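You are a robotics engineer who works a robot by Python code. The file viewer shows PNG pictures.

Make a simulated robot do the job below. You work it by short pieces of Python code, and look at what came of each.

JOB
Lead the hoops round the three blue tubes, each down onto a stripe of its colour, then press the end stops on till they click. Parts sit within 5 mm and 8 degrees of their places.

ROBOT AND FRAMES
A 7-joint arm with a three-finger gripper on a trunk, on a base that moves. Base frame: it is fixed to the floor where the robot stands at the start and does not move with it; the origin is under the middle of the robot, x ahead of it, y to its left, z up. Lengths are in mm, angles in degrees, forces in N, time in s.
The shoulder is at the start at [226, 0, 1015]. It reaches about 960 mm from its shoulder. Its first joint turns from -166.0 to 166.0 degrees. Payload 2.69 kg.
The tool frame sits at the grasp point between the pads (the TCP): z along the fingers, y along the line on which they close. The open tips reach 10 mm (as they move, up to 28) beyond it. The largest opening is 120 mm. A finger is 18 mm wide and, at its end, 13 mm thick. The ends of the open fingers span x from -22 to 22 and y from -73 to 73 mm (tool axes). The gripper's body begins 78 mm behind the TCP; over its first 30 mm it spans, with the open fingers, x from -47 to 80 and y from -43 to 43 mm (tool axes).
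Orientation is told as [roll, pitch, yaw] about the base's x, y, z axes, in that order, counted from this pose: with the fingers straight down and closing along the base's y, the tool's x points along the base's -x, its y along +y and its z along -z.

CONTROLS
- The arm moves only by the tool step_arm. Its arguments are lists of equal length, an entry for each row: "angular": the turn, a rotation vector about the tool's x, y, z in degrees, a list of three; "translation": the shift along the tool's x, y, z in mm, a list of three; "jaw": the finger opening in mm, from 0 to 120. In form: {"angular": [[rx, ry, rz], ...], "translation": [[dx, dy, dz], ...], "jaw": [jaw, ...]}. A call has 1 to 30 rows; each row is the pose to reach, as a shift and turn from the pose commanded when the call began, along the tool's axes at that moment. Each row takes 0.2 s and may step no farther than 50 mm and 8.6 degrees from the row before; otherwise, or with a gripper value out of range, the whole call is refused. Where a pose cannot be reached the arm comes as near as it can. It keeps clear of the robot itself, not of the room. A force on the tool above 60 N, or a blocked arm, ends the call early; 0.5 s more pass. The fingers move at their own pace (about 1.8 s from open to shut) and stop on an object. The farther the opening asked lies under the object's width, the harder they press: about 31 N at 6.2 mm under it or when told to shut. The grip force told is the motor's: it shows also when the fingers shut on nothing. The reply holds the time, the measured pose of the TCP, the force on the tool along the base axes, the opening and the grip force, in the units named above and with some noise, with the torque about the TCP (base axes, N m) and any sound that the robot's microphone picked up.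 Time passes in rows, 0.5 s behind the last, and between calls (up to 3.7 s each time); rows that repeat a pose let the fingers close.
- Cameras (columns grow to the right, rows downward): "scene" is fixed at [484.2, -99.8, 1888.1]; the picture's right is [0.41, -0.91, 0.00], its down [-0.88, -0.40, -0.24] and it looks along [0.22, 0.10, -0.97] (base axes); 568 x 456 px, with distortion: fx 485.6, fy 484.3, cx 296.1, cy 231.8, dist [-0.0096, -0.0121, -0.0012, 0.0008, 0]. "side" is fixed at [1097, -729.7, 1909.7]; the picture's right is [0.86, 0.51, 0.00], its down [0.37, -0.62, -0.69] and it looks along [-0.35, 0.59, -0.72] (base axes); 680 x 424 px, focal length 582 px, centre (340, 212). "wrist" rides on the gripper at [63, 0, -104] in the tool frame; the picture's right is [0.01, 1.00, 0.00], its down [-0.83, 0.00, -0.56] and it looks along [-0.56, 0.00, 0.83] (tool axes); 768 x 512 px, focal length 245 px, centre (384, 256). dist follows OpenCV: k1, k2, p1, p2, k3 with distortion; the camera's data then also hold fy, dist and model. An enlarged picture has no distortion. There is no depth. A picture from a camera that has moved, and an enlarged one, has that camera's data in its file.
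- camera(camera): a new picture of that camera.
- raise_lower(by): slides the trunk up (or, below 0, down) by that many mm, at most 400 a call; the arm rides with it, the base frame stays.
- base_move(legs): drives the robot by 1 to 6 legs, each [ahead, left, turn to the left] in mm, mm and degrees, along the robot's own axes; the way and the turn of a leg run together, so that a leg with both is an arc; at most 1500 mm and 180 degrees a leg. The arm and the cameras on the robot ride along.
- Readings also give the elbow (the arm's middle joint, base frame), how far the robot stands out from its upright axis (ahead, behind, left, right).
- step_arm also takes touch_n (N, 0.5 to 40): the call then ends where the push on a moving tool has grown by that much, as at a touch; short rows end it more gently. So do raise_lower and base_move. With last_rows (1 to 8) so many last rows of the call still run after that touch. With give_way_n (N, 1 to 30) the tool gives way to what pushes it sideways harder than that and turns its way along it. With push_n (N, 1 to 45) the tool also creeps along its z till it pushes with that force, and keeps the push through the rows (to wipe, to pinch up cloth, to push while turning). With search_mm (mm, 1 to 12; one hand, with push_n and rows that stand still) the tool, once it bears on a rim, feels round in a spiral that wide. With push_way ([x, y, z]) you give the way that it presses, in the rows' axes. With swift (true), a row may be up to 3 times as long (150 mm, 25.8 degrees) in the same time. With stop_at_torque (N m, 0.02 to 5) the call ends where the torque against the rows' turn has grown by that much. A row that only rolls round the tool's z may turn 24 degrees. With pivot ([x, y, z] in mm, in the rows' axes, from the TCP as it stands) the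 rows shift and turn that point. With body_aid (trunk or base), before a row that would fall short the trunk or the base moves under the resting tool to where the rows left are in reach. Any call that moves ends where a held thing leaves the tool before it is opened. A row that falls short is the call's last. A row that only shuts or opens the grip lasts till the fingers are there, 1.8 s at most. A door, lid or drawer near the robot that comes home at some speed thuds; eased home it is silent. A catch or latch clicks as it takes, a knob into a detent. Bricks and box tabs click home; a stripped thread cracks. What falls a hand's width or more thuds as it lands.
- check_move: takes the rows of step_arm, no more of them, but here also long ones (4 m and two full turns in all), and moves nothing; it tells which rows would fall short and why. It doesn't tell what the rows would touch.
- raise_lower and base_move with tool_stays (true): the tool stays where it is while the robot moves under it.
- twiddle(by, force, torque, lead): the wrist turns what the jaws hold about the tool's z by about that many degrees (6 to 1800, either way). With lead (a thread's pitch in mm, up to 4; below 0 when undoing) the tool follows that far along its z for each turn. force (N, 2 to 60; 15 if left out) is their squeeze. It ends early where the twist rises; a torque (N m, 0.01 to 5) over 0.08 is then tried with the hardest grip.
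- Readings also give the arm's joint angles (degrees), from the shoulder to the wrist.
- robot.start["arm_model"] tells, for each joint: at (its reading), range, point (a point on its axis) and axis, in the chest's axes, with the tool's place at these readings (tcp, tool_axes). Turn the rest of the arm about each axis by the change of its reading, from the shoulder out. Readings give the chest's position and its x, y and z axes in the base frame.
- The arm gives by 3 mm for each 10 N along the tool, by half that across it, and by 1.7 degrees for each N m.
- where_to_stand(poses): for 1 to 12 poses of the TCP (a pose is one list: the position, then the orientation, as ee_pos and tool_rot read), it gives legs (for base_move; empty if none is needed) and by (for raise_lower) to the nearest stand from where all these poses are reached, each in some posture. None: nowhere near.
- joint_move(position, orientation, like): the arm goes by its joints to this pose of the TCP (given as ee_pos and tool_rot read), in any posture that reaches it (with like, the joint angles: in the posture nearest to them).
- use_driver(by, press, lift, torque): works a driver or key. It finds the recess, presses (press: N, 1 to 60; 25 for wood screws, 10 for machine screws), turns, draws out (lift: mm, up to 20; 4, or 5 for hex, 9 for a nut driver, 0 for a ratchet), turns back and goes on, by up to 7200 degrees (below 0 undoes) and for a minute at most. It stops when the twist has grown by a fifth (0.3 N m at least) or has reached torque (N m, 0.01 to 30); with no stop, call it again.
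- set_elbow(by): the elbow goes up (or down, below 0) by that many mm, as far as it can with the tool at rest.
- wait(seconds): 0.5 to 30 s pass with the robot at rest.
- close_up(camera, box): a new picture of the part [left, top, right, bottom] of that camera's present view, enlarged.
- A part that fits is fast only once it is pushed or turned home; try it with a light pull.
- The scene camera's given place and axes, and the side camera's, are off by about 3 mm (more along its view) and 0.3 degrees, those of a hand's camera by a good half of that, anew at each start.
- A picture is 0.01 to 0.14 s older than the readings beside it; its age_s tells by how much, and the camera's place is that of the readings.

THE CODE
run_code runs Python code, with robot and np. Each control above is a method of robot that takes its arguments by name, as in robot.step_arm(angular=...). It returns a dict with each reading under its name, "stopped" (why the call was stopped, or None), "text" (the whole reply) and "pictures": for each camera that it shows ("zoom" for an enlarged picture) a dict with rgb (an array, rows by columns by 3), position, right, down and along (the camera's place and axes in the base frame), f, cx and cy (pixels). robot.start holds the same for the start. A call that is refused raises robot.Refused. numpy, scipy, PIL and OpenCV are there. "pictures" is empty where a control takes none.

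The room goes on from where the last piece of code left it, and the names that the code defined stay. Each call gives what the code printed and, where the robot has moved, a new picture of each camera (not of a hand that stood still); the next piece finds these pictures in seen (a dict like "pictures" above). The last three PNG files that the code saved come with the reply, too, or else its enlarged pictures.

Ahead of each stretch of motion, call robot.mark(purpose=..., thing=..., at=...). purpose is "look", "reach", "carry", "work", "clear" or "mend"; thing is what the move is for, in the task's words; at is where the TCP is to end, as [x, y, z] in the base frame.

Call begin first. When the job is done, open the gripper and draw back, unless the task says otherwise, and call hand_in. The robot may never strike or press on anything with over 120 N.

Request:
begin()

```text
The code runs in /workdir/runs/start0.
time: 0.0
ee_pos: [455.7, -215.8, 999.0]
tool_rot: [0.0, 0.1, -0.1]
contact_force: [-0.7, -0.3, 0.3]
moment: [0.02, 0.03, 0.02]
finger_gap: 119.9
gripper_force: 0.1
joint angles: [104.3, 94.9, -53.2, 126.9, -61.8, 115.2, -149.3]
elbow: [165.5, -351.9, 1067.7]
trunk travel left (down, up): [-592.0, 21.0]
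robot x, y, heading: [-2.5, -1.7, 0.1]
stands out: [506.0, 306.0, 306.0, 424.0]
chest position: [126.2, -0.1, 1014.9]
chest axes: [[1.0, 0.0, 0.0], [0.0, 1.0, 0.0], [0.0, 0.0, 1.0]]
at 0 s; pictures: scene, wrist, side
```

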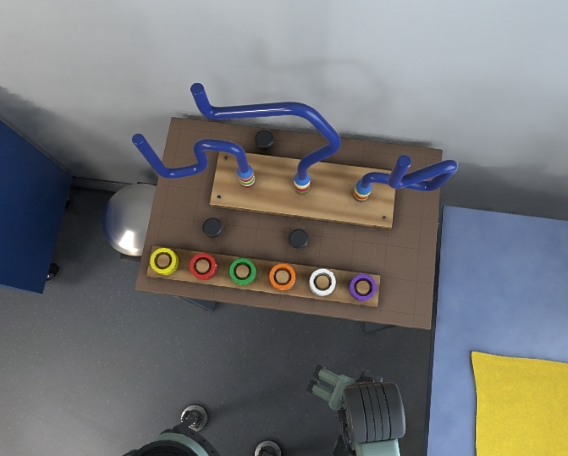

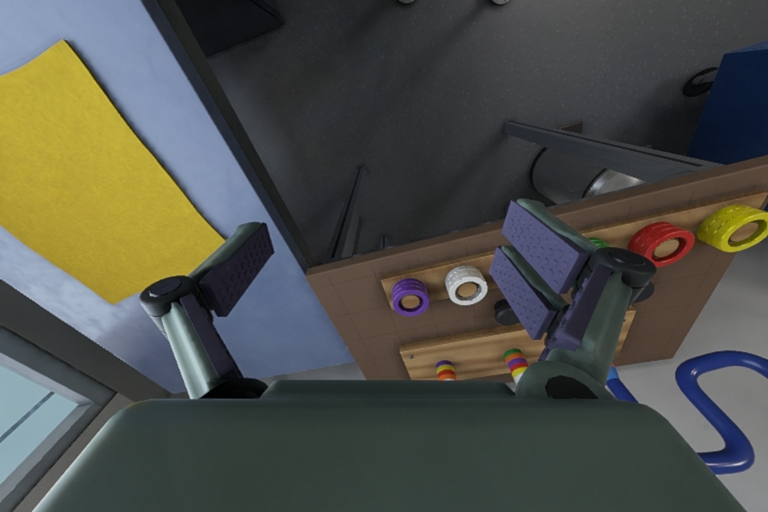

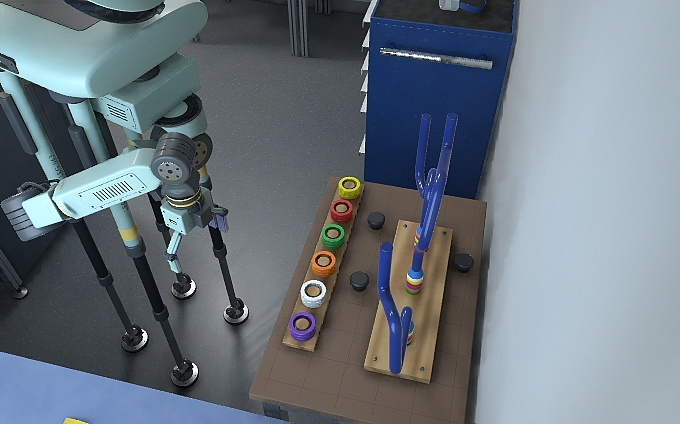

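```python
import numpy as np, cv2, pickle
from PIL import Image
print(robot.start.keys())
print(robot.start['arm_model'])
for k,v in robot.start['pictures'].items():
    print(k,{a:b for a,b in v.items() if a!='rgb'})
r=robot.close_up(camera='scene',box=[120,70,470,340])
print(r['text'])
z=r['pictures']['zoom']; print({a:b for a,b in z.items() if a!='rgb'}, z['rgb'].shape)
Image.fromarray(z['rgb']).save('a.png')
r=robot.close_up(camera='side',box=[240,100,500,400])
z=r['pictures']['zoom']; print({a:b for a,b in z.items() if a!='rgb'}, z['rgb'].shape)
Image.fromarray(z['rgb']).save('b.png')
```

```text
dict_keys(['stopped', 'text', 'time', 'ee_pos', 'tool_rot', 'contact_force', 'moment', 'finger_gap', 'gripper_force', 'joint angles', 'elbow', 'trunk travel left (down, up)', 'robot x, y, heading', 'stands out', 'chest position', 'chest axes', 'pictures', 'arm_model'])
{'at': [104.27, 94.92, -53.21, 126.93, -61.84, 115.16, -149.31], 'range': [[-164.0, 164.0], [-66.0, 124.0], [-147.0, 147.0], [2.0, 147.0], [-164.0, 164.0], [-115.0, 115.0], [-172.0, 172.0]], 'point': [[100.0, 0.0, 100.0], [100.0, 0.0, 0.0], [73.5, -104.3, 9.3], [39.4, -352.8, 51.9], [138.8, -329.9, 116.0], [329.3, -216.8, 220.2], [329.3, -216.8, 150.2]], 'axis': [[0.0, 0.0, -1.0], [-0.9691, 0.2465, 0.0], [-0.2456, -0.9656, 0.0858], [-0.5635, 0.2142, 0.7978], [0.7781, 0.4621, 0.4255], [-0.5106, 0.8598, 0.0], [0.0003, 0.0002, -1.0]], 'slides': [False, False, False, False, False, False, False], 'tcp': [329.4, -216.8, -15.2], 'tool_axes': [[-1.0, -0.0004, -0.0003], [-0.0004, 1.0, 0.0002], [0.0003, 0.0002, -1.0]]}
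scene {'position': array([ 484.2,  -99.8, 1888.1]), 'right': array([ 0.412 , -0.9112,  0.    ]), 'down': array([-0.8845, -0.3999, -0.2402]), 'along': array([ 0.2189,  0.099 , -0.9707]), 'f': 485.6, 'cx': 296.1, 'cy': 231.8, 'fy': 484.3, 'dist': array([-0.0096, -0.0121, -0.0012,  0.0008,  0.    ]), 'model': 'radial', 'age_s': 0.048}
wrist {'position': array([ 391.8, -218. , 1102.6]), 'right': array([-3.6e-03,  1.0e+00, -5.0e-04]), 'down': array([0.8306, 0.0032, 0.5569]), 'along': array([ 0.5569,  0.0016, -0.8306]), 'f': 245.2, 'cx': 384.0, 'cy': 256.0, 'age_s': 0.016}
side {'position': array([1097. , -729.7, 1909.7]), 'right': array([0.8618, 0.5072, 0.    ]), 'down': array([ 0.3676, -0.6246, -0.689 ]), 'along': array([-0.3494,  0.5938, -0.7248]), 'f': 582.5, 'cx': 340.0, 'cy': 212.0, 'age_s': 0.043}
1.62 times; it has an f, cx and cy of its own
{'position': array([ 484.2,  -99.8, 1888.1]), 'right': array([ 0.412 , -0.9112,  0.    ]), 'down': array([-0.8845, -0.3999, -0.2402]), 'along': array([ 0.2189,  0.099 , -0.9707]), 'f': 785.9, 'cx': 286.0, 'cy': 269.9, 'age_s': 0.048} (453, 568, 3)
{'position': array([1097. , -729.7, 1909.7]), 'right': array([0.8618, 0.5072, 0.    ]), 'down': array([ 0.3676, -0.6246, -0.689 ]), 'along': array([-0.3494,  0.5938, -0.7248]), 'f': 823.2, 'cx': 297.6, 'cy': 158.3, 'age_s': 0.043} (424, 680, 3)
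at 0 s; pictures: a.png, b.png
```

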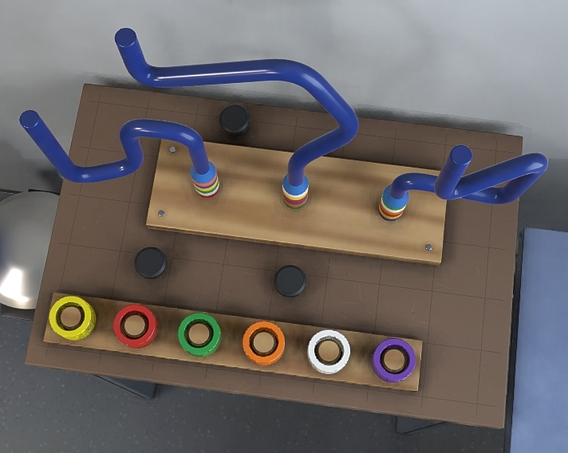

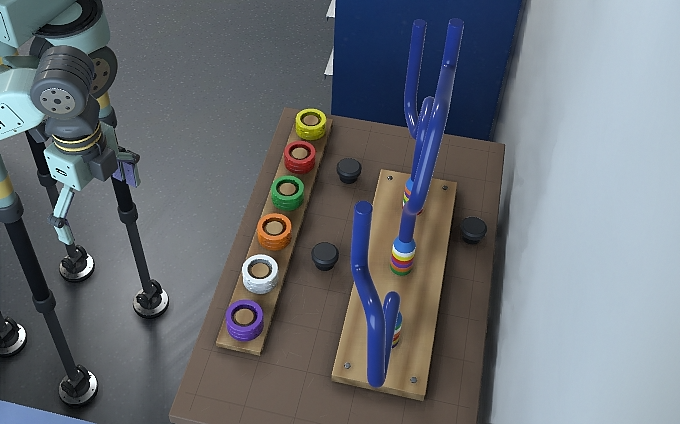

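```python
def zoom(cam,box,name=None):
    r=robot.close_up(camera=cam,box=list(map(int,box)))
    z=r['pictures']['zoom']
    if name: Image.fromarray(z['rgb']).save(name)
    return z
Z={}
Z['s1']=zoom('scene',[215,140,335,215],'a.png')
Z['s2']=zoom('scene',[290,150,410,225],'b.png')
Z['d1']=zoom('side',[380,215,460,350],'c.png')
```

```text
at 0 s; pictures: a.png, b.png, c.png
```

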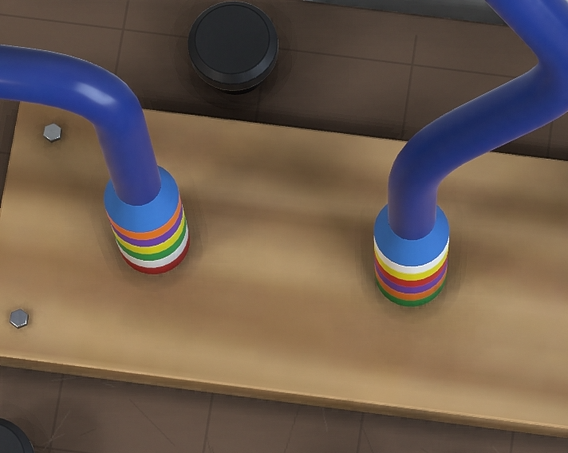

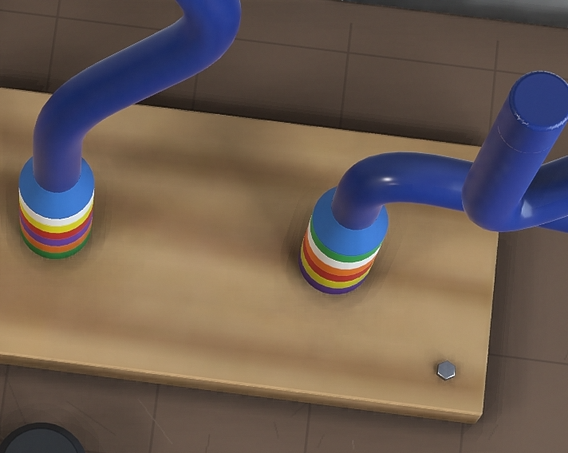

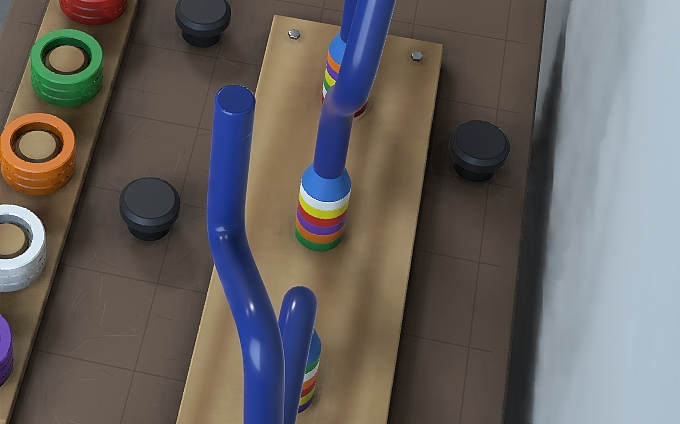

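```python
Z['d2']=zoom('side',[270,275,350,350],'a.png')
Z['d3']=zoom('side',[300,205,400,275],'b.png')
Z['w1']=zoom('wrist',[375,250,505,335],'c.png')
```

```text
at 0 s; pictures: a.png, b.png, c.png
```

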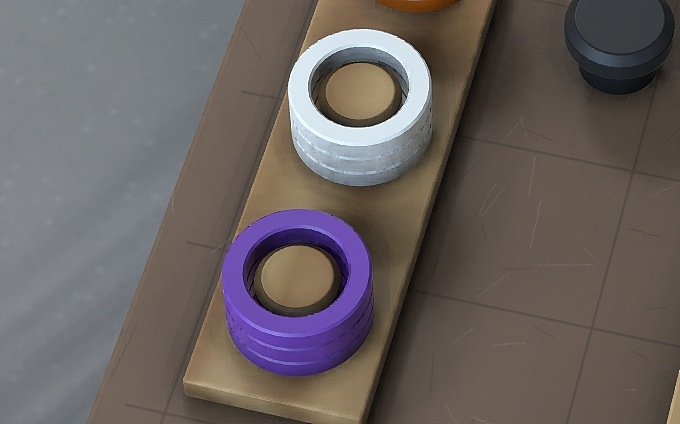

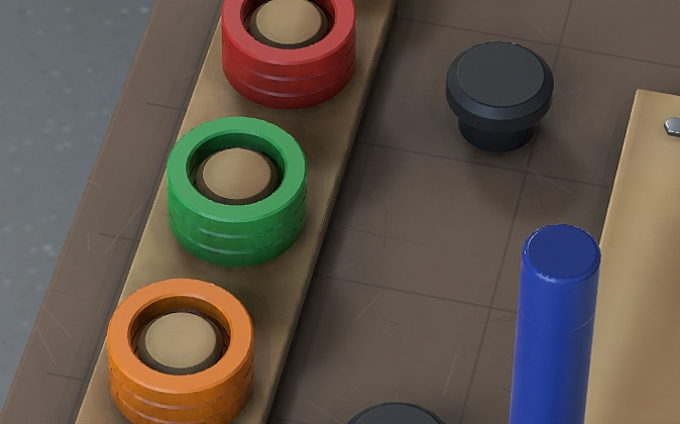

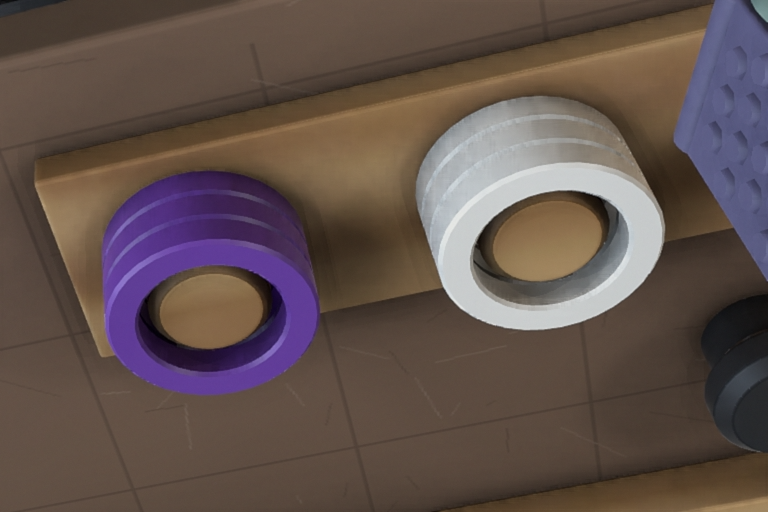

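```python
def mosaic(cam,box,scale=6):
    base=robot.start['pictures'][cam]
    H,W=base['rgb'].shape[:2]
    f=base['f']*scale
    l,t,r_,b=box
    cx=(base['cx']-l)*scale; cy=(base['cy']-t)*scale
    can=np.zeros((int((b-t)*scale),int((r_-l)*scale),3),np.float32); wt=np.zeros(can.shape[:2],np.float32)
    tw,th=int(W/scale),int(H/scale)
    for y in range(t,b,th-8):
        for x in range(l,r_,tw-8):
            x0=min(x,W-tw); y0=min(y,H-th)
            z=zoom(cam,[x0,y0,x0+tw,y0+th])
            s=f/z['f']
            # pixel centres assumed at integer+0.5 in both
            M=np.array([[s,0,cx-z['cx']*s+0.5*s-0.5],[0,s,cy-z['cy']*s+0.5*s-0.5]])
            im=cv2.warpAffine(z['rgb'].astype(np.float32),M,can.shape[1::-1],flags=cv2.INTER_LINEAR)
            m=cv2.warpAffine(np.ones(z['rgb'].shape[:2],np.float32),M,can.shape[1::-1],flags=cv2.INTER_LINEAR)
            m=(m>0.999).astype(np.float32)
            can+=im*m[...,None]; wt+=m
    can/=np.maximum(wt,1e-6)[...,None]
    out={k:z[k] for k in ('position','right','down','along')}
    out.update(rgb=can.astype(np.uint8),f=f,cx=cx,cy=cy)
    return out
MS=mosaic('scene',[120,70,470,340])
MD=mosaic('side',[240,100,500,420])
MW=mosaic('wrist',[290,160,768,490],scale=4)
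pickle.dump((MS,MD,MW),open('mos0.pkl','wb'))
Image.fromarray(MS['rgb']).save('MS.png');Image.fromarray(MD['rgb']).save('MD.png');Image.fromarray(MW['rgb']).save('MW.png')
print(MS['rgb'].shape,MD['rgb'].shape,MW['rgb'].shape)
```

```text
(1620, 2100, 3) (1920, 1560, 3) (1320, 1912, 3)
at 0 s; pictures: MD.png, MW.png
```

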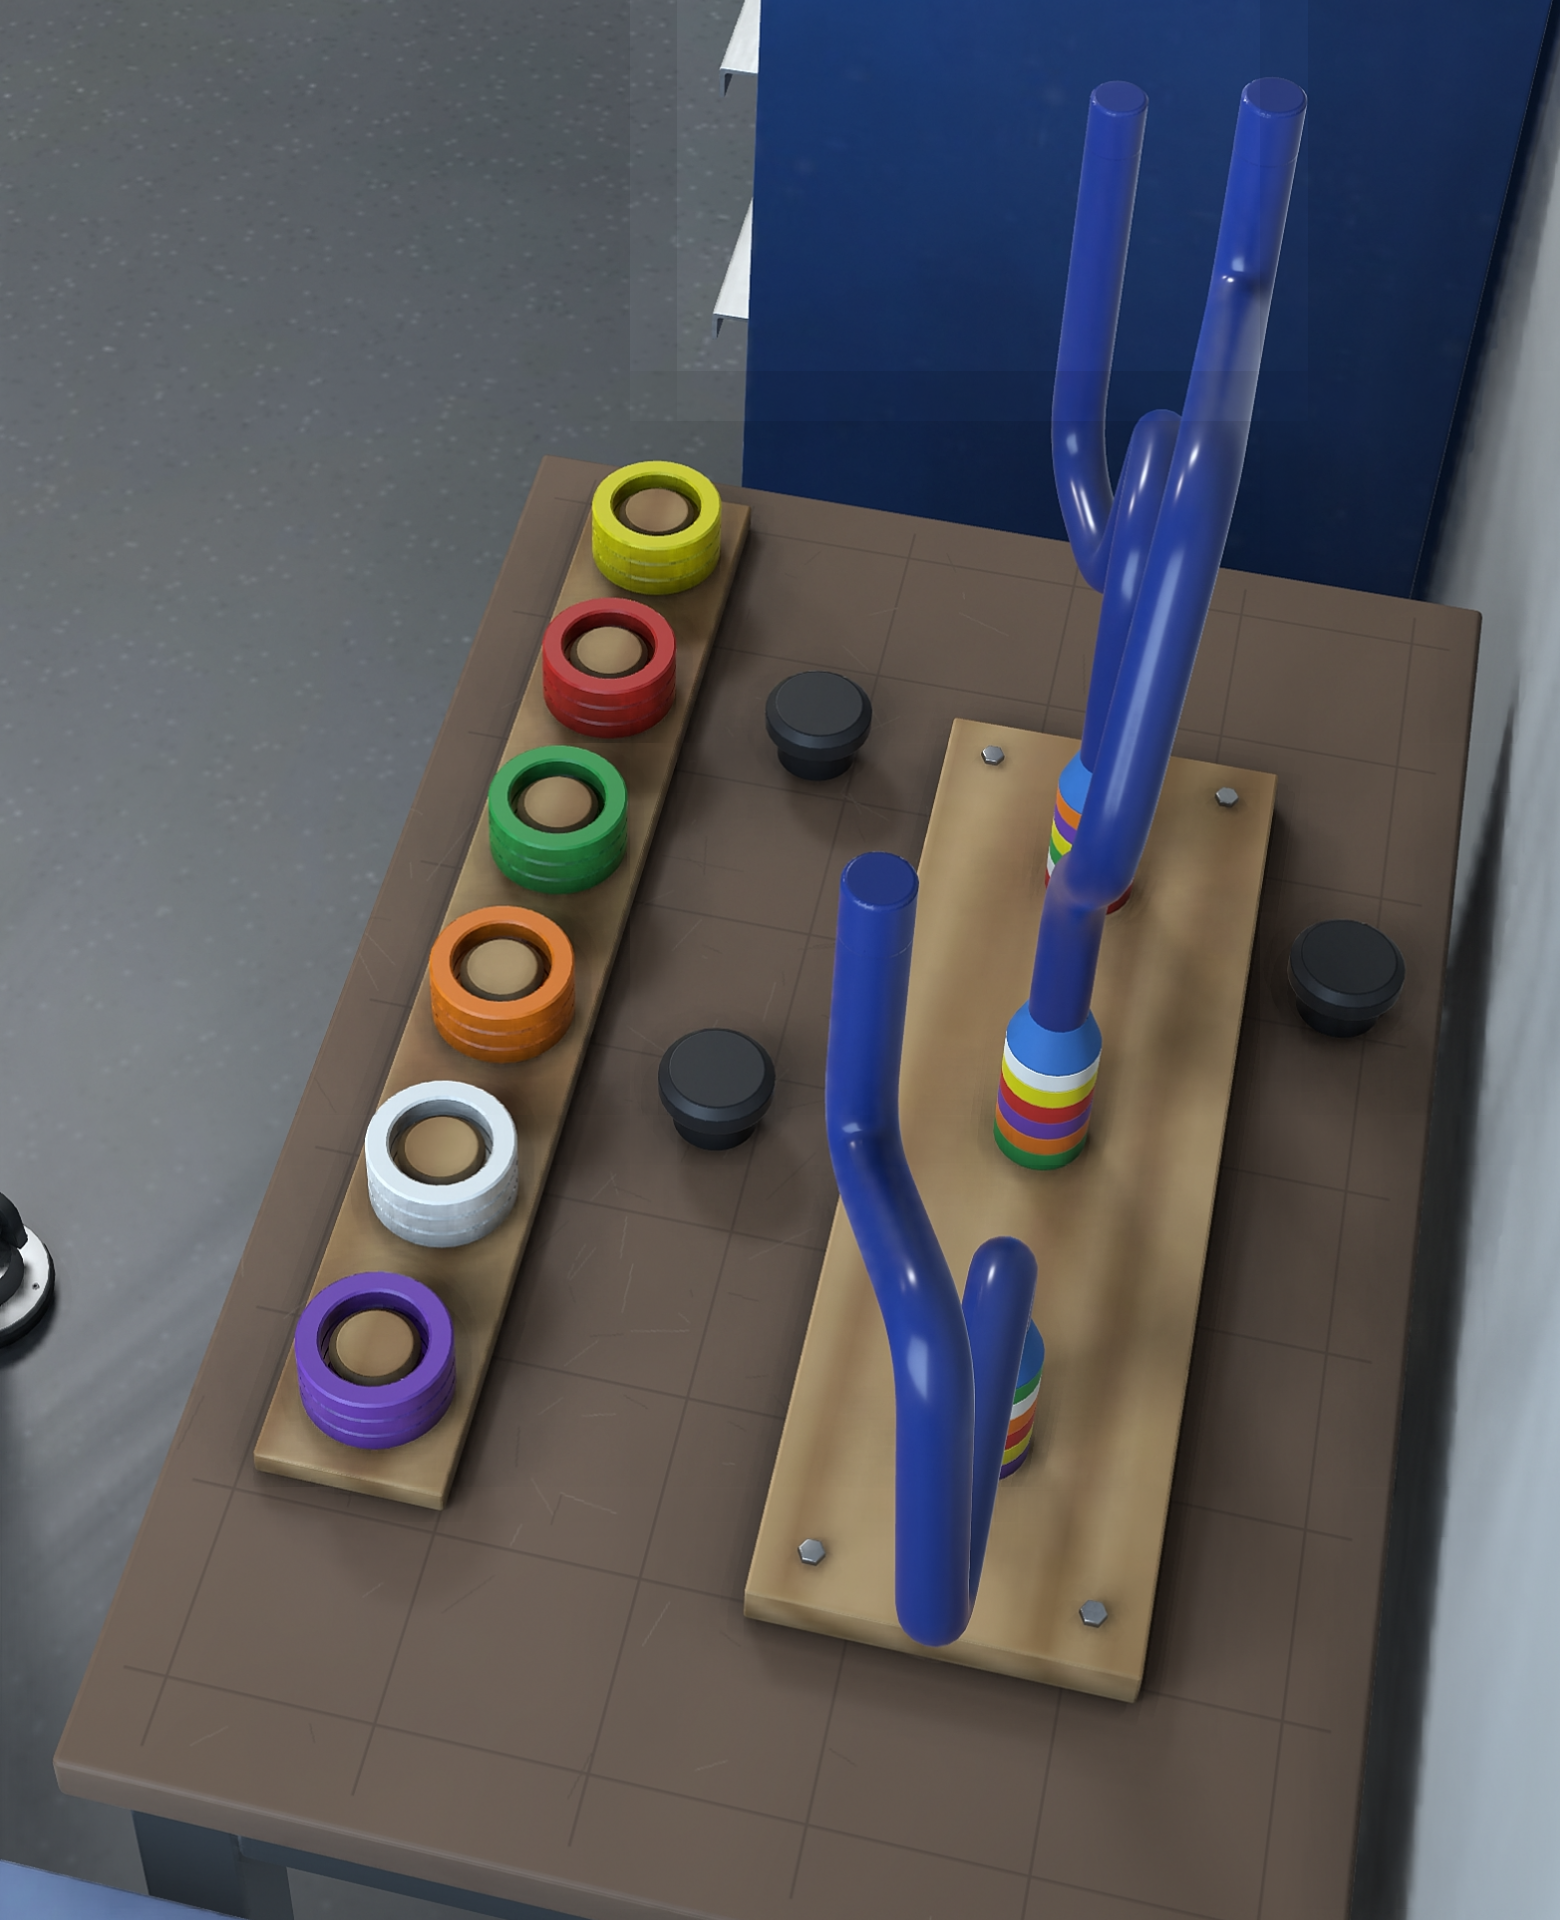

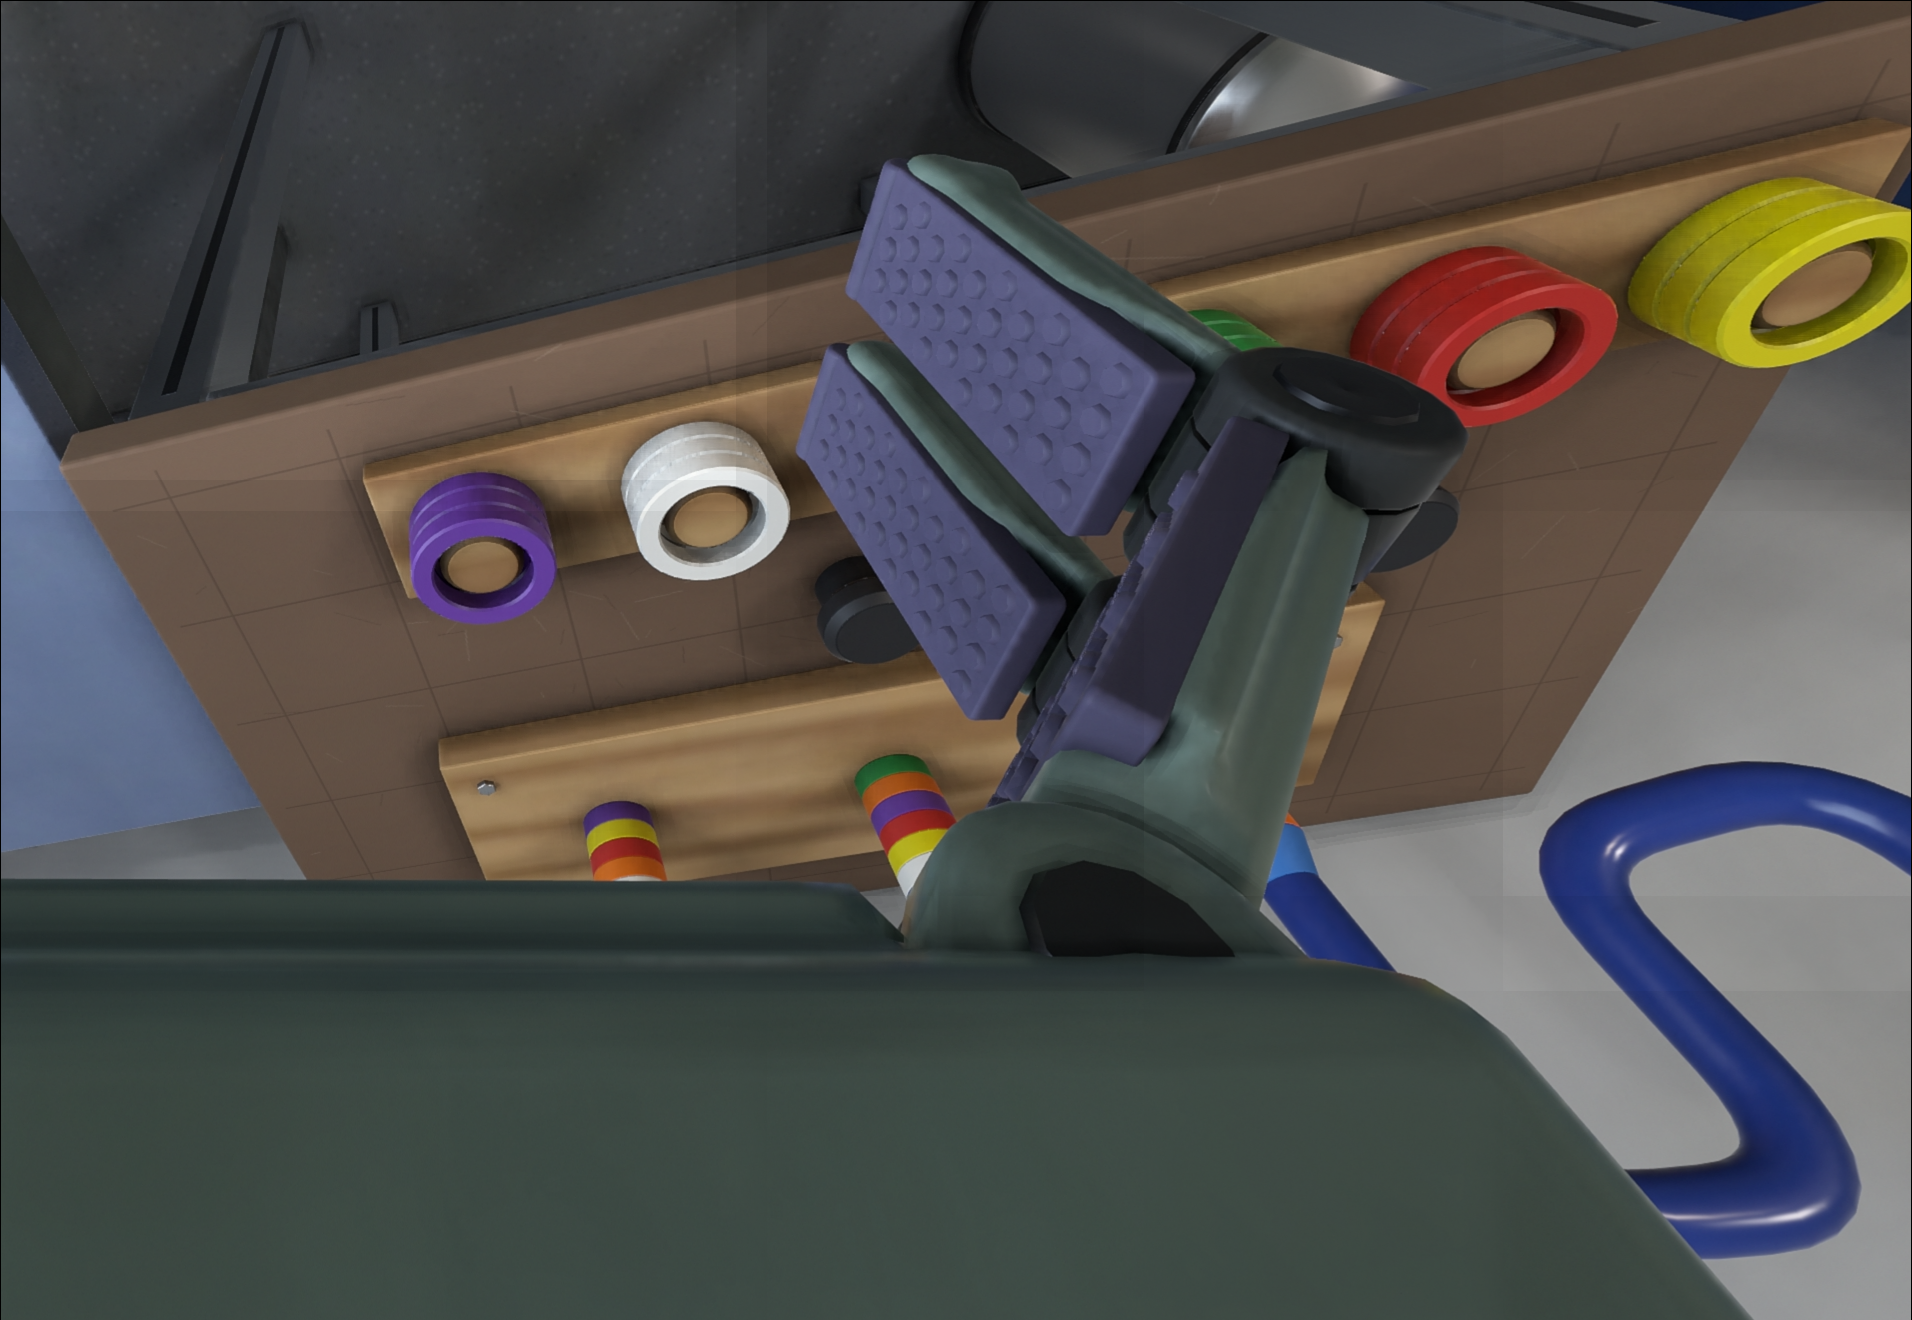

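View /workdir/runs/start0/MS.png

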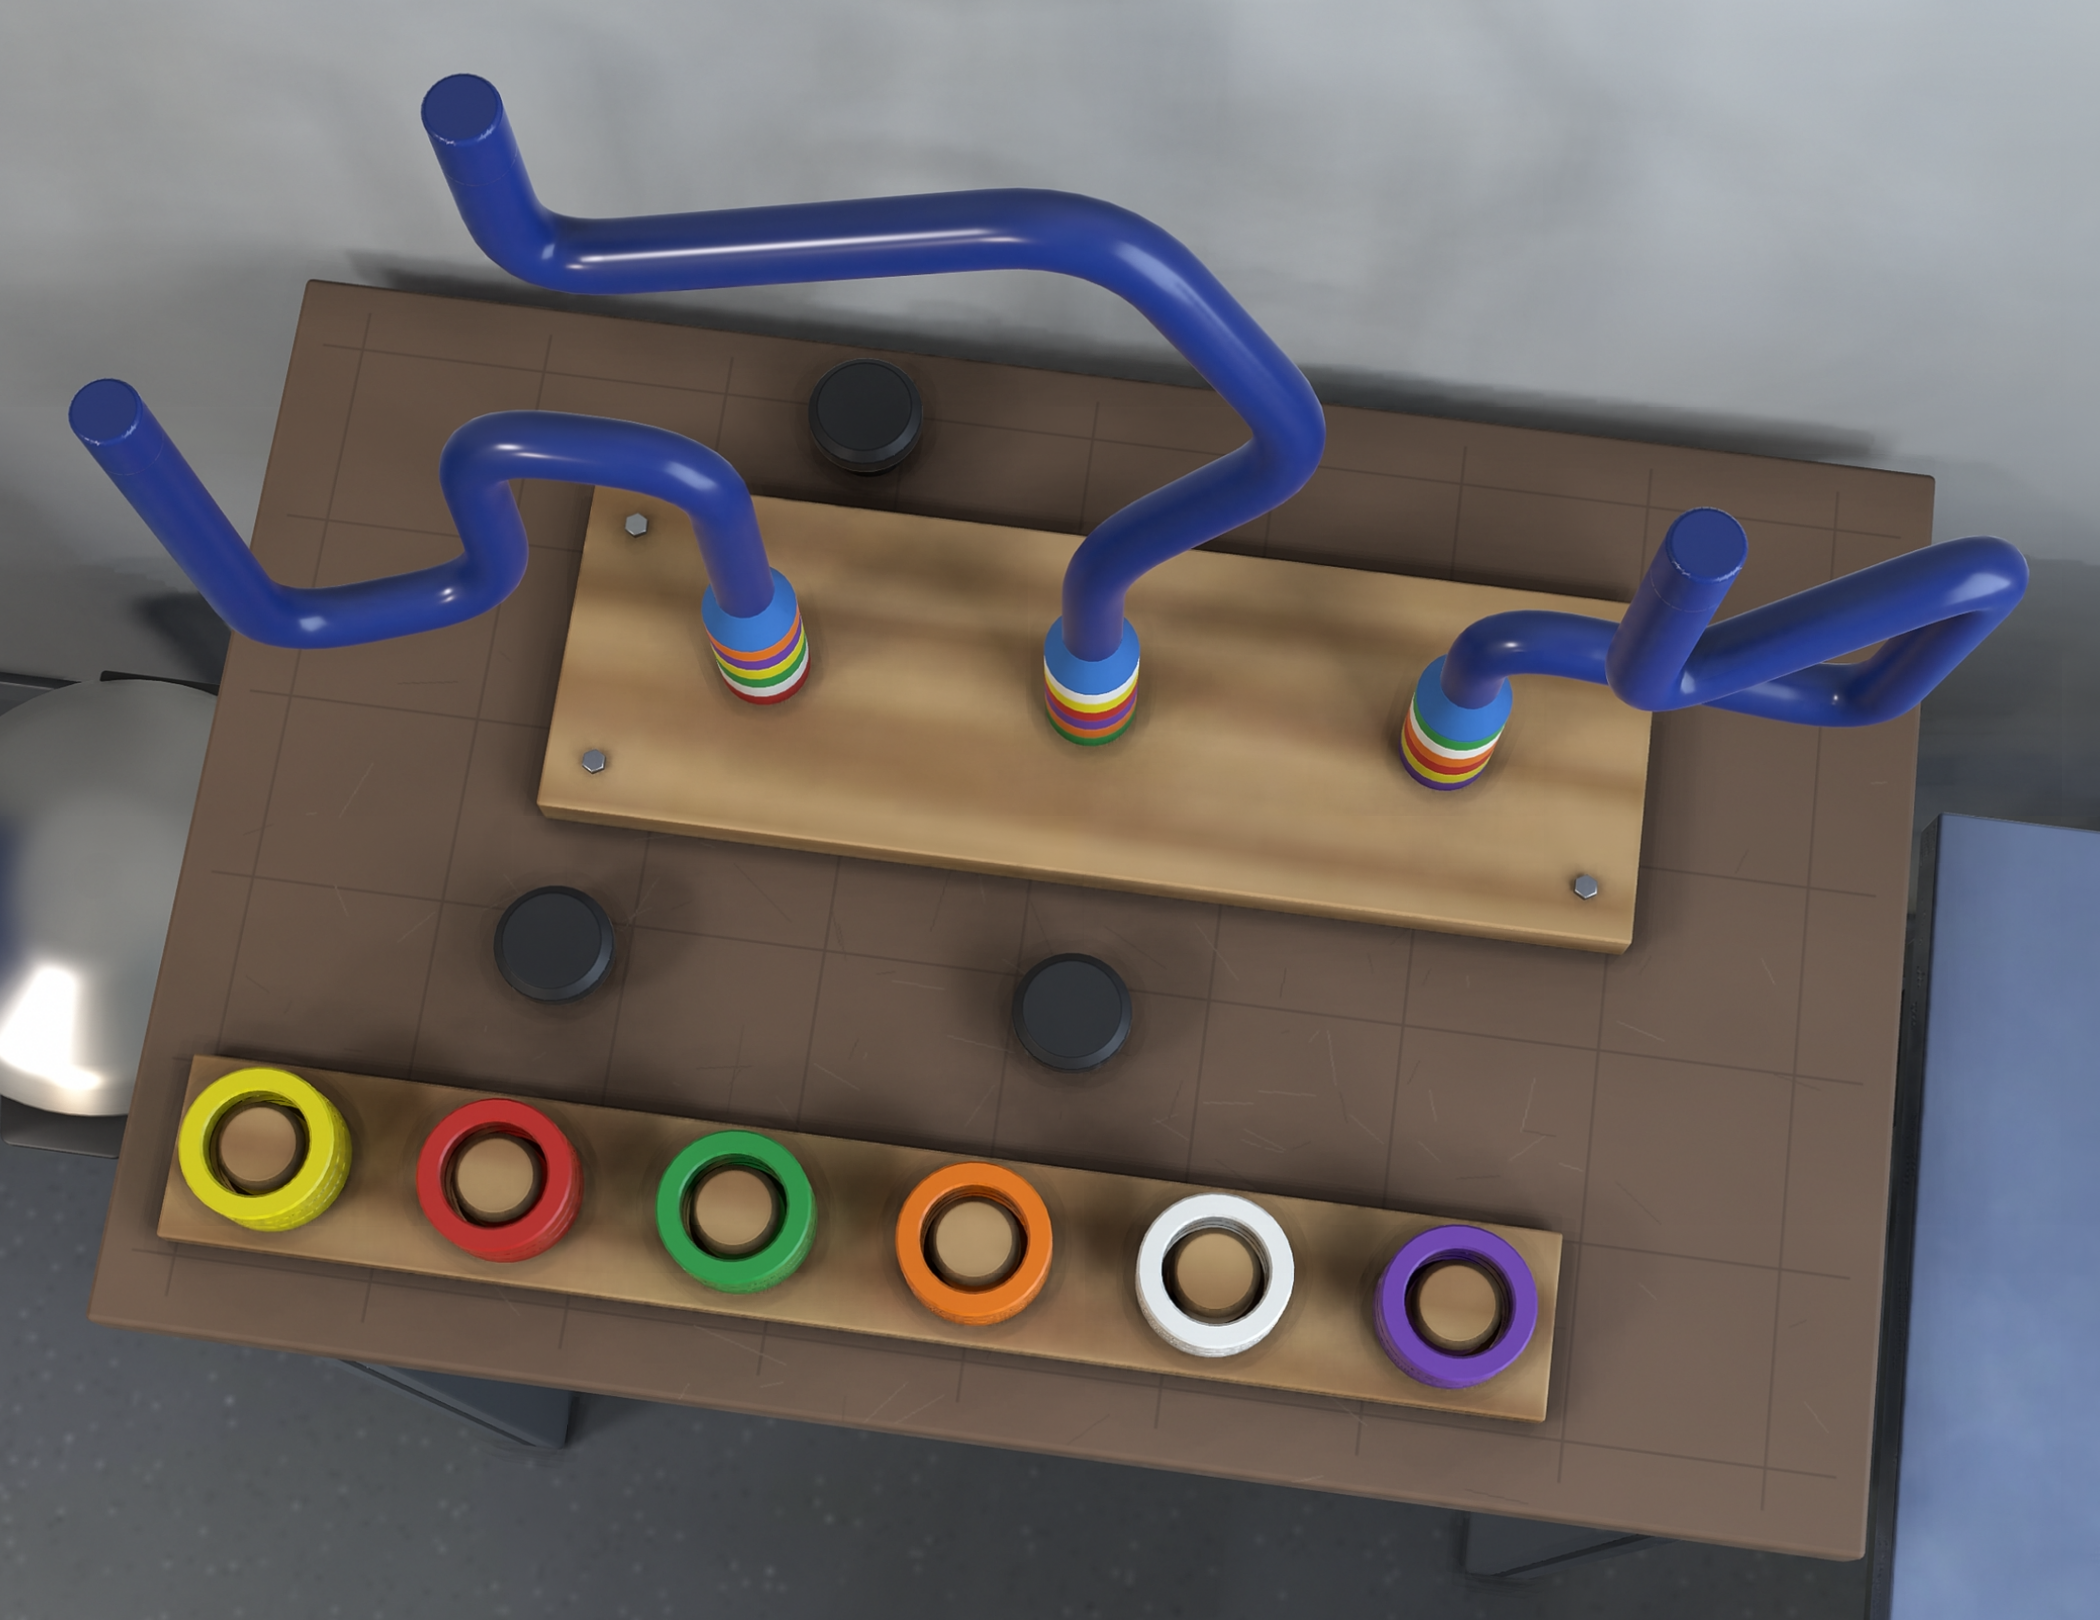

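```python
from scipy.optimize import least_squares
from scipy.spatial.transform import Rotation as Rot
np.set_printoptions(precision=2,suppress=True,linewidth=160)
def camR(c):
    R=np.array([c['right'],c['down'],c['along']],float)
    u,s,vt=np.linalg.svd(R); return u@vt
def proj(c,P):
    q=(np.asarray(P,float)-c['position'])@camR(c).T
    return np.stack([c['f']*q[...,0]/q[...,2]+c['cx']-0.5,c['f']*q[...,1]/q[...,2]+c['cy']-0.5],-1)
def ray(c,uv):
    uv=np.asarray(uv,float)
    d=np.stack([(uv[...,0]+0.5-c['cx'])/c['f'],(uv[...,1]+0.5-c['cy'])/c['f'],np.ones(uv.shape[:-1])],-1)@camR(c)
    return d/np.linalg.norm(d,axis=-1,keepdims=True)
def tri(obs):
    A=np.zeros((3,3));b=np.zeros(3)
    for c,uv in obs:
        d=ray(c,uv);M=np.eye(3)-np.outer(d,d);A+=M;b+=M@c['position']
    P=np.linalg.solve(A,b)
    return P,[round(float(np.linalg.norm(np.cross(P-c['position'],ray(c,uv)))),1) for c,uv in obs]
def onz(c,uv,z):
    d=ray(c,uv); t=(z-c['position'][2])/d[...,2]
    return c['position']+d*t[...,None]
def adj(c,p):
    o=dict(c); R=camR(c)@Rot.from_rotvec(np.radians(p[3:6])).as_matrix().T
    o['position']=c['position']+p[:3]; o['right'],o['down'],o['along']=R
    return o
LM={'sFL':{'S':(594,761),'D':(992,754)},'sBL':{'S':(636,524),'D':(1226,796)},'sFR':{'S':(1585,886),'D':(811,1551),'W':(486,787)},
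'tL':{'S':(105,410),'D':(1118,98)},'tM':{'S':(461,107),'D':(1273,96)},'tR':{'S':(1709,543),'D':(879,878)},
'py':{'S':(257,1143),'D':(657,510),'W':(1818,288)},'pr':{'S':(495,1175),'D':(609,650),'W':(1508,349)},'pg':{'S':(734,1207),'D':(558,802)},
'po':{'S':(974,1239),'D':(502,966)},'pw':{'S':(1215,1271),'D':(442,1146),'W':(711,519)},'pp':{'S':(1458,1303),'D':(375,1343),'W':(482,567)},
'A':{'S':(553,938),'D':(818,704)},'B':{'S':(1072,1005),'D':(716,1066)},'C':{'S':(865,407),'D':(1348,956)},
'bFL':{'S':(538,803),'D':(953,719),'W':(1384,600)},'bFR':{'S':(1632,943),'D':(745,1592),'W':(440,768)},
'rFR':{'S':(1545,1419),'D':(254,1453),'W':(364,478)},'rBR':{'S':(1562,1235),'D':(443,1495),'W':(409,598)},'rBL':{'S':(194,1055),'D':(750,506)},
'TFR':{'S':(1864,1558),'D':(54,1760),'W':(61,466)},'TBL':{'S':(308,280),'D':(1482,612),'W':(1531,792)},'TFL':{'S':(88,1318),'D':(544,456)}}
C0={'S':MS,'D':MD,'W':MW}
for k,o in LM.items():
    P,e=tri([(C0[c],uv) for c,uv in o.items()]); print(k,P,e)
names=list(LM)
def res(x):
    cs={c:adj(C0[c],x[6*i:6*i+6]) for i,c in enumerate('SDW')}
    r=[x[0:3]/3,x[3:6]/0.3,x[6:9]/3,x[9:12]/0.3,x[12:15]/1.7,x[15:18]/0.2]
    for j,k in enumerate(names):
        P=x[18+3*j:21+3*j]
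        for c,uv in LM[k].items(): r.append((proj(cs[c],P)-uv)/1.2)
    Pz=lambda ks:np.array([x[18+3*names.index(k)+2] for k in ks])
    for ks in (['py','pr','pg','po','pw','pp'],['A','B','C'],['sFL','sBL','sFR'],['TFR','TBL','TFL']):
        zz=Pz(ks); r.append((zz-zz.mean())/0.3)
    return np.concatenate(r)
x0=np.concatenate([np.zeros(18)]+[tri([(C0[c],uv) for c,uv in LM[k].items()])[0] for k in names])
s=least_squares(res,x0); print(s.cost,s.x[:18].reshape(3,6))
CS={c:adj(C0[c],s.x[6*i:6*i+6]) for i,c in enumerate('SDW')}
PT={k:s.x[18+3*j:21+3*j] for j,k in enumerate(names)}
for k in names: print(k,PT[k],[ (proj(CS[c],PT[k])-uv).round(1).tolist() for c,uv in LM[k].items()])
```

```text
sFL [732.64 211.02 809.46] [3.8, 3.8]
sBL [827.86 239.93 808.91] [3.6, 3.6]
sFR [ 843.79 -158.74  802.65] [2.8, 4.6, 2.6]
tL [ 710.73  319.68 1074.43] [3.4, 3.4]
tM [ 802.04  223.4  1173.28] [3.0, 3.0]
tR [ 836.79 -135.04 1144.71] [2.7, 2.7]
py [543.28 256.   820.03] [3.2, 5.1, 2.2]
pr [568.32 170.21 819.51] [3.4, 5.2, 2.4]
pg [595.56  81.99 826.6 ] [3.5, 3.5]
po [621.08  -3.57 827.04] [3.5, 3.5]
pw [645.52 -87.8  820.55] [3.4, 4.8, 2.3]
pp [ 671.23 -173.93  820.63] [3.3, 4.7, 2.4]
A [660.22 190.01 821.08] [3.2, 3.2]
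B [716.89  -0.1  822.28] [2.9, 2.9]
C [906.54 175.75 820.16] [3.8, 3.8]
bFL [708.36 225.79 800.52] [2.8, 4.9, 2.4]
bFR [ 830.78 -183.32  800.68] [3.4, 4.5, 2.3]
rFR [ 648.43 -221.48  793.92] [3.7, 4.6, 2.8]
rBR [ 716.32 -201.46  794.04] [3.7, 4.9, 2.2]
rBL [566.37 300.43 800.53] [4.1, 4.1]
TFR [ 651.91 -349.55  781.94] [4.5, 4.4, 2.5]
TBL [877.71 422.34 780.38] [3.8, 5.8, 2.4]
TFL [460.96 292.55 788.72] [3.8, 3.8]
15.33928915447211 [[-0.88  0.83 -0.85  0.23 -0.06 -0.05]
 [-0.47 -2.48 -0.37 -0.09 -0.04  0.01]
 [ 0.43  0.53  0.39  0.06  0.02  0.16]]
sFL [732.5  216.18 800.04] [[-0.3, -0.1], [-0.1, 0.5]]
sBL [828.42 245.1  800.03] [[-0.1, 0.4], [0.4, 0.1]]
sFR [ 844.46 -157.23  799.94] [[1.0, 0.6], [0.3, -0.4], [0.9, 0.2]]
tL [ 710.34  324.22 1068.64] [[0.0, 0.0], [0.0, -0.0]]
tM [ 802.01  226.78 1168.63] [[0.0, 0.0], [0.0, -0.0]]
tR [ 836.81 -133.41 1139.15] [[-0.2, -0.5], [-0.5, 0.2]]
py [542.87 258.99 817.14] [[0.3, 0.0], [0.4, -0.4], [-0.1, -0.4]]
pr [567.99 172.71 816.98] [[-1.1, 1.2], [-0.4, -0.5], [-0.6, 1.8]]
pg [594.31  86.13 817.1 ] [[0.0, -0.1], [-0.1, -0.0]]
po [619.96  -0.01 817.15] [[-0.3, -0.1], [-0.1, 0.4]]
pw [645.89 -86.06 817.13] [[-0.1, -0.6], [-0.4, -0.1], [-0.2, -0.3]]
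pp [ 671.76 -172.57  817.15] [[0.6, -0.3], [-0.2, 0.1], [0.7, -0.5]]
A [659.58 194.78 812.3 ] [[0.6, 0.8], [0.9, -0.8]]
B [716.52   3.52 812.41] [[-0.1, 1.6], [1.6, 0.2]]
C [907.5  180.   812.29] [[0.2, -0.6], [-0.6, -0.2]]
bFL [708.48 228.56 797.73] [[0.9, 0.7], [1.1, -0.1], [0.6, -0.4]]
bFR [ 831.52 -181.96  797.68] [[0.1, -0.0], [0.2, -0.3], [-0.4, -0.3]]
rFR [ 649.01 -220.33  790.18] [[-0.6, 1.1], [0.3, 0.6], [0.2, 1.0]]
rBR [ 716.98 -200.17  790.57] [[0.2, -1.6], [-1.2, -0.2], [0.1, -0.7]]
rBL [564.93 306.52 790.67] [[-0.2, -0.5], [-0.6, 0.2]]
TFR [ 652.55 -349.02  778.04] [[-1.1, -0.9], [-0.2, 0.2], [-1.2, -0.2]]
TBL [877.98 425.64 777.99] [[0.4, -1.3], [-1.0, 0.3], [0.4, -0.5]]
TFL [458.55 299.01 778.02] [[0.0, 0.0], [0.0, -0.0]]
at 0 s; pictures: none, as the robot has not moved
```

```python
def RT(rpy):
    return Rot.from_euler('xyz',rpy,degrees=True).as_matrix()@np.diag([-1.,1,-1])
st=robot.start
R0=RT(st['tool_rot']); p0=np.array(st['ee_pos'])
def onplane(c,uv,p,n):
    d=ray(c,uv); t=((np.asarray(p)-c['position'])@n)/(d@n)
    return c['position']+d*np.asarray(t)[...,None]
for nm,pts in {'f1':[(890,160),(847,292),(1070,532),(1157,372)],'f2':[(830,346),(797,452),(972,717),(1035,600)]}.items():
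    for uv in pts:
        P=onplane(CS['W'],uv,p0+R0[:,1]*60,R0[:,1]); print(nm,(P-p0)@R0)
# hoop size: white top face
for uv in [(1138,1272),(1294,1272),(1215,1193),(1215,1350),(1163,1272),(1268,1272)]:
    print(onz(CS['S'],uv,823.))
a=np.arctan2(*(PT['py']-PT['pp'])[:2]*[-1,1]); print(np.degrees(a))
a2=np.arctan2(*(PT['sFL']-PT['sFR'])[:2]*[-1,1]); print(np.degrees(a2))
Z['w2']=zoom('wrist',[130,200,300,400],'a.png')
Z['d4']=zoom('side',[140,150,260,280],'b.png')
Z['s4']=zoom('scene',[295,355,415,455],'c.png')
```

```text
f1 [20.98 60.    8.05]
f1 [ 2.93 60.    8.41]
f1 [  4.98  60.   -39.42]
f1 [ 21.89  60.   -39.46]
f2 [-5.32 60.    8.43]
f2 [-23.32  60.     8.37]
f2 [-20.22  60.   -39.64]
f2 [ -3.32  60.   -39.59]
[632.88 -60.64 823.  ]
[ 656.39 -112.82  823.  ]
[671.37 -74.69 823.  ]
[618.28 -97.8  823.  ]
[636.64 -69.   823.  ]
[ 652.47 -104.13  823.  ]
16.629089293464265
16.691218160292312
at 0 s; pictures: a.png, b.png, c.png
```

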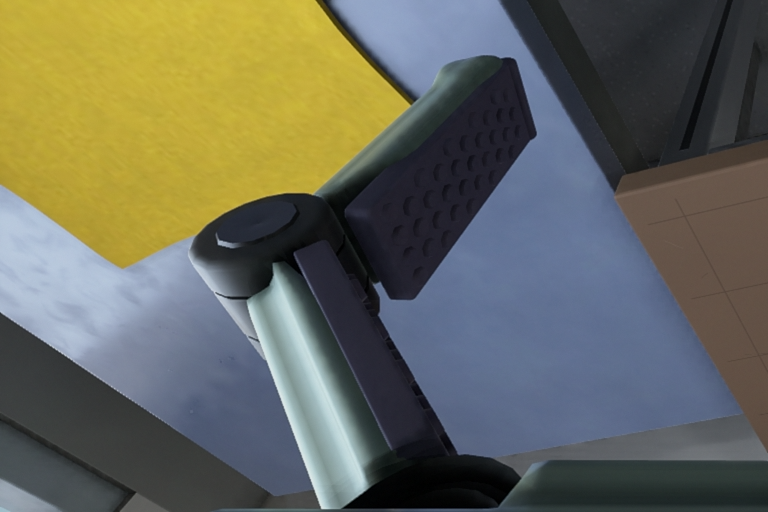

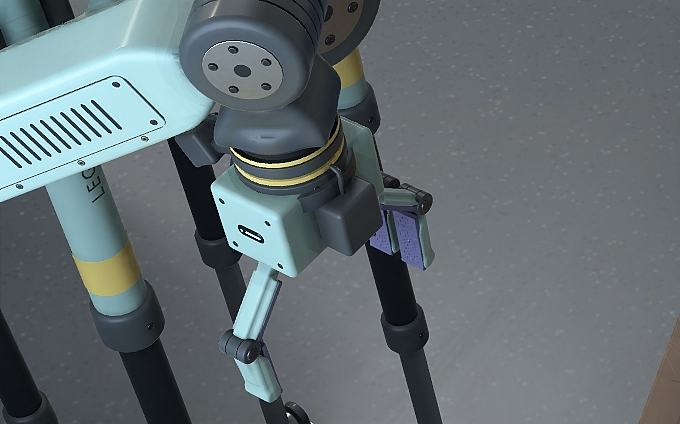

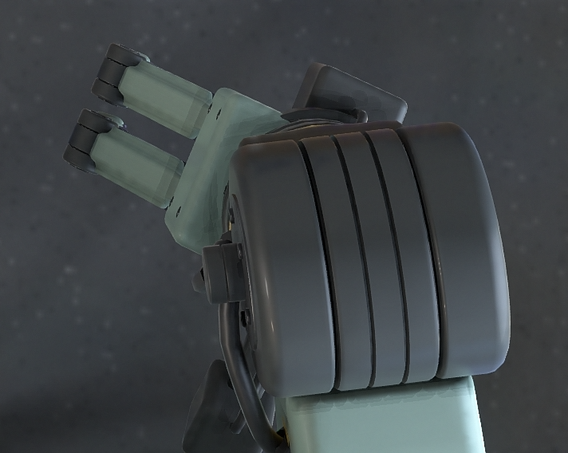

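```python
ang=np.radians(16.67)
Nn=np.array([np.cos(ang),np.sin(ang),0]); Uu=np.array([-np.sin(ang),np.cos(ang),0]); Zz=np.array([0,0,1.])
TB=np.array([Nn,Uu,Zz])   # base -> table axes (n,u,z)
for k in PT: print(k,TB@PT[k])
for nm,uv in {'L':(764,657),'M':(1090,699),'R':(1444,746)}.items(): print(nm,TB@onz(CS['S'],uv,797.7))
cl={'L':[(105,410),(180,510),(240,590),(300,618),(380,605),(450,590),(495,550),(475,470),(520,440),(620,455),(700,485),(730,530),(745,590)],
'M':[(461,107),(490,190),(530,240),(600,255),(800,242),(1020,228),(1120,255),(1200,330),(1280,420),(1270,470),(1180,520),(1100,570),(1093,630)],
'R':[(1709,543),(1670,620),(1645,675),(1700,668),(1850,612),(1985,570),(1980,610),(1920,660),(1860,695),(1780,688),(1600,650),(1520,640),(1475,680)]}
# triangulate by tube width in the scene picture later; first by the plane of the feet
for t in cl:
    print(t); print(np.array([TB@onplane(CS['S'],uv,Nn*812,Nn) for uv in cl[t]]))
```

```text
sFL [763.72  -3.03 800.04]
sBL [863.91  -2.84 800.03]
sFR [ 763.87 -392.86  799.94]
tL [ 773.49  106.83 1068.64]
tM [ 833.36  -12.81 1168.63]
tR [ 763.38 -367.85 1139.15]
py [594.34  92.38 817.14]
pr [593.66   2.52 816.98]
pg [594.04 -87.98 817.1 ]
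po [ 593.9  -177.85  817.15]
pw [ 594.06 -267.73  817.13]
pp [ 594.02 -358.01  817.15]
A [687.73  -2.61 812.3 ]
B [ 687.42 -202.17  812.41]
C [921.   -87.89 812.29]
bFL [744.27  15.72 797.73]
bFR [ 744.37 -412.84  797.68]
rFR [ 558.54 -397.24  790.18]
rBR [ 629.42 -397.43  790.57]
rBL [629.11 131.59 790.67]
TFR [ 525.01 -521.55  778.04]
TBL [963.18 155.89 777.99]
TFL [525.05 154.9  778.02]
L [815.93 -62.11 797.7 ]
M [ 815.47 -192.45  797.7 ]
R [ 814.41 -332.84  797.7 ]
L
[[812.   145.49 975.64]
 [812.   145.3  890.02]
 [812.   145.13 810.43]
 [812.   127.43 785.83]
 [812.    88.28 813.43]
 [812.    54.7  840.56]
 [812.    27.79 889.23]
 [812.    20.47 963.06]
 [812.    -0.8  993.68]
 [812.   -34.08 991.43]
 [812.   -58.86 974.28]
 [812.   -64.91 937.2 ]
 [812.   -64.04 880.13]]
M
[[ 812.    -24.63 1207.14]
 [ 812.    -23.89 1164.01]
 [ 812.    -30.19 1137.31]
 [ 812.    -49.68 1133.29]
 [ 812.   -109.23 1155.5 ]
 [ 812.   -170.92 1178.35]
 [ 812.   -198.08 1170.03]
 [ 812.   -221.58 1131.73]
 [ 812.   -248.09 1079.51]
 [ 812.   -247.59 1042.72]
 [ 812.   -221.12  994.74]
 [ 812.   -195.23  942.6 ]
 [ 812.   -193.32  883.6 ]]
R
[[ 812.   -387.85 1028.17]
 [ 812.   -389.06  961.03]
 [ 812.   -390.98  907.28]
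 [ 812.   -407.74  920.58]
 [ 812.   -443.03  986.88]
 [ 812.   -473.06 1033.37]
 [ 812.   -481.13 1001.65]
 [ 812.   -475.6   953.  ]
 [ 812.   -465.62  913.78]
 [ 812.   -438.1   910.95]
 [ 812.   -371.64  925.86]
 [ 812.   -343.58  925.93]
 [ 812.   -333.9   881.15]]
at 0 s; pictures: none, as the robot has not moved
```

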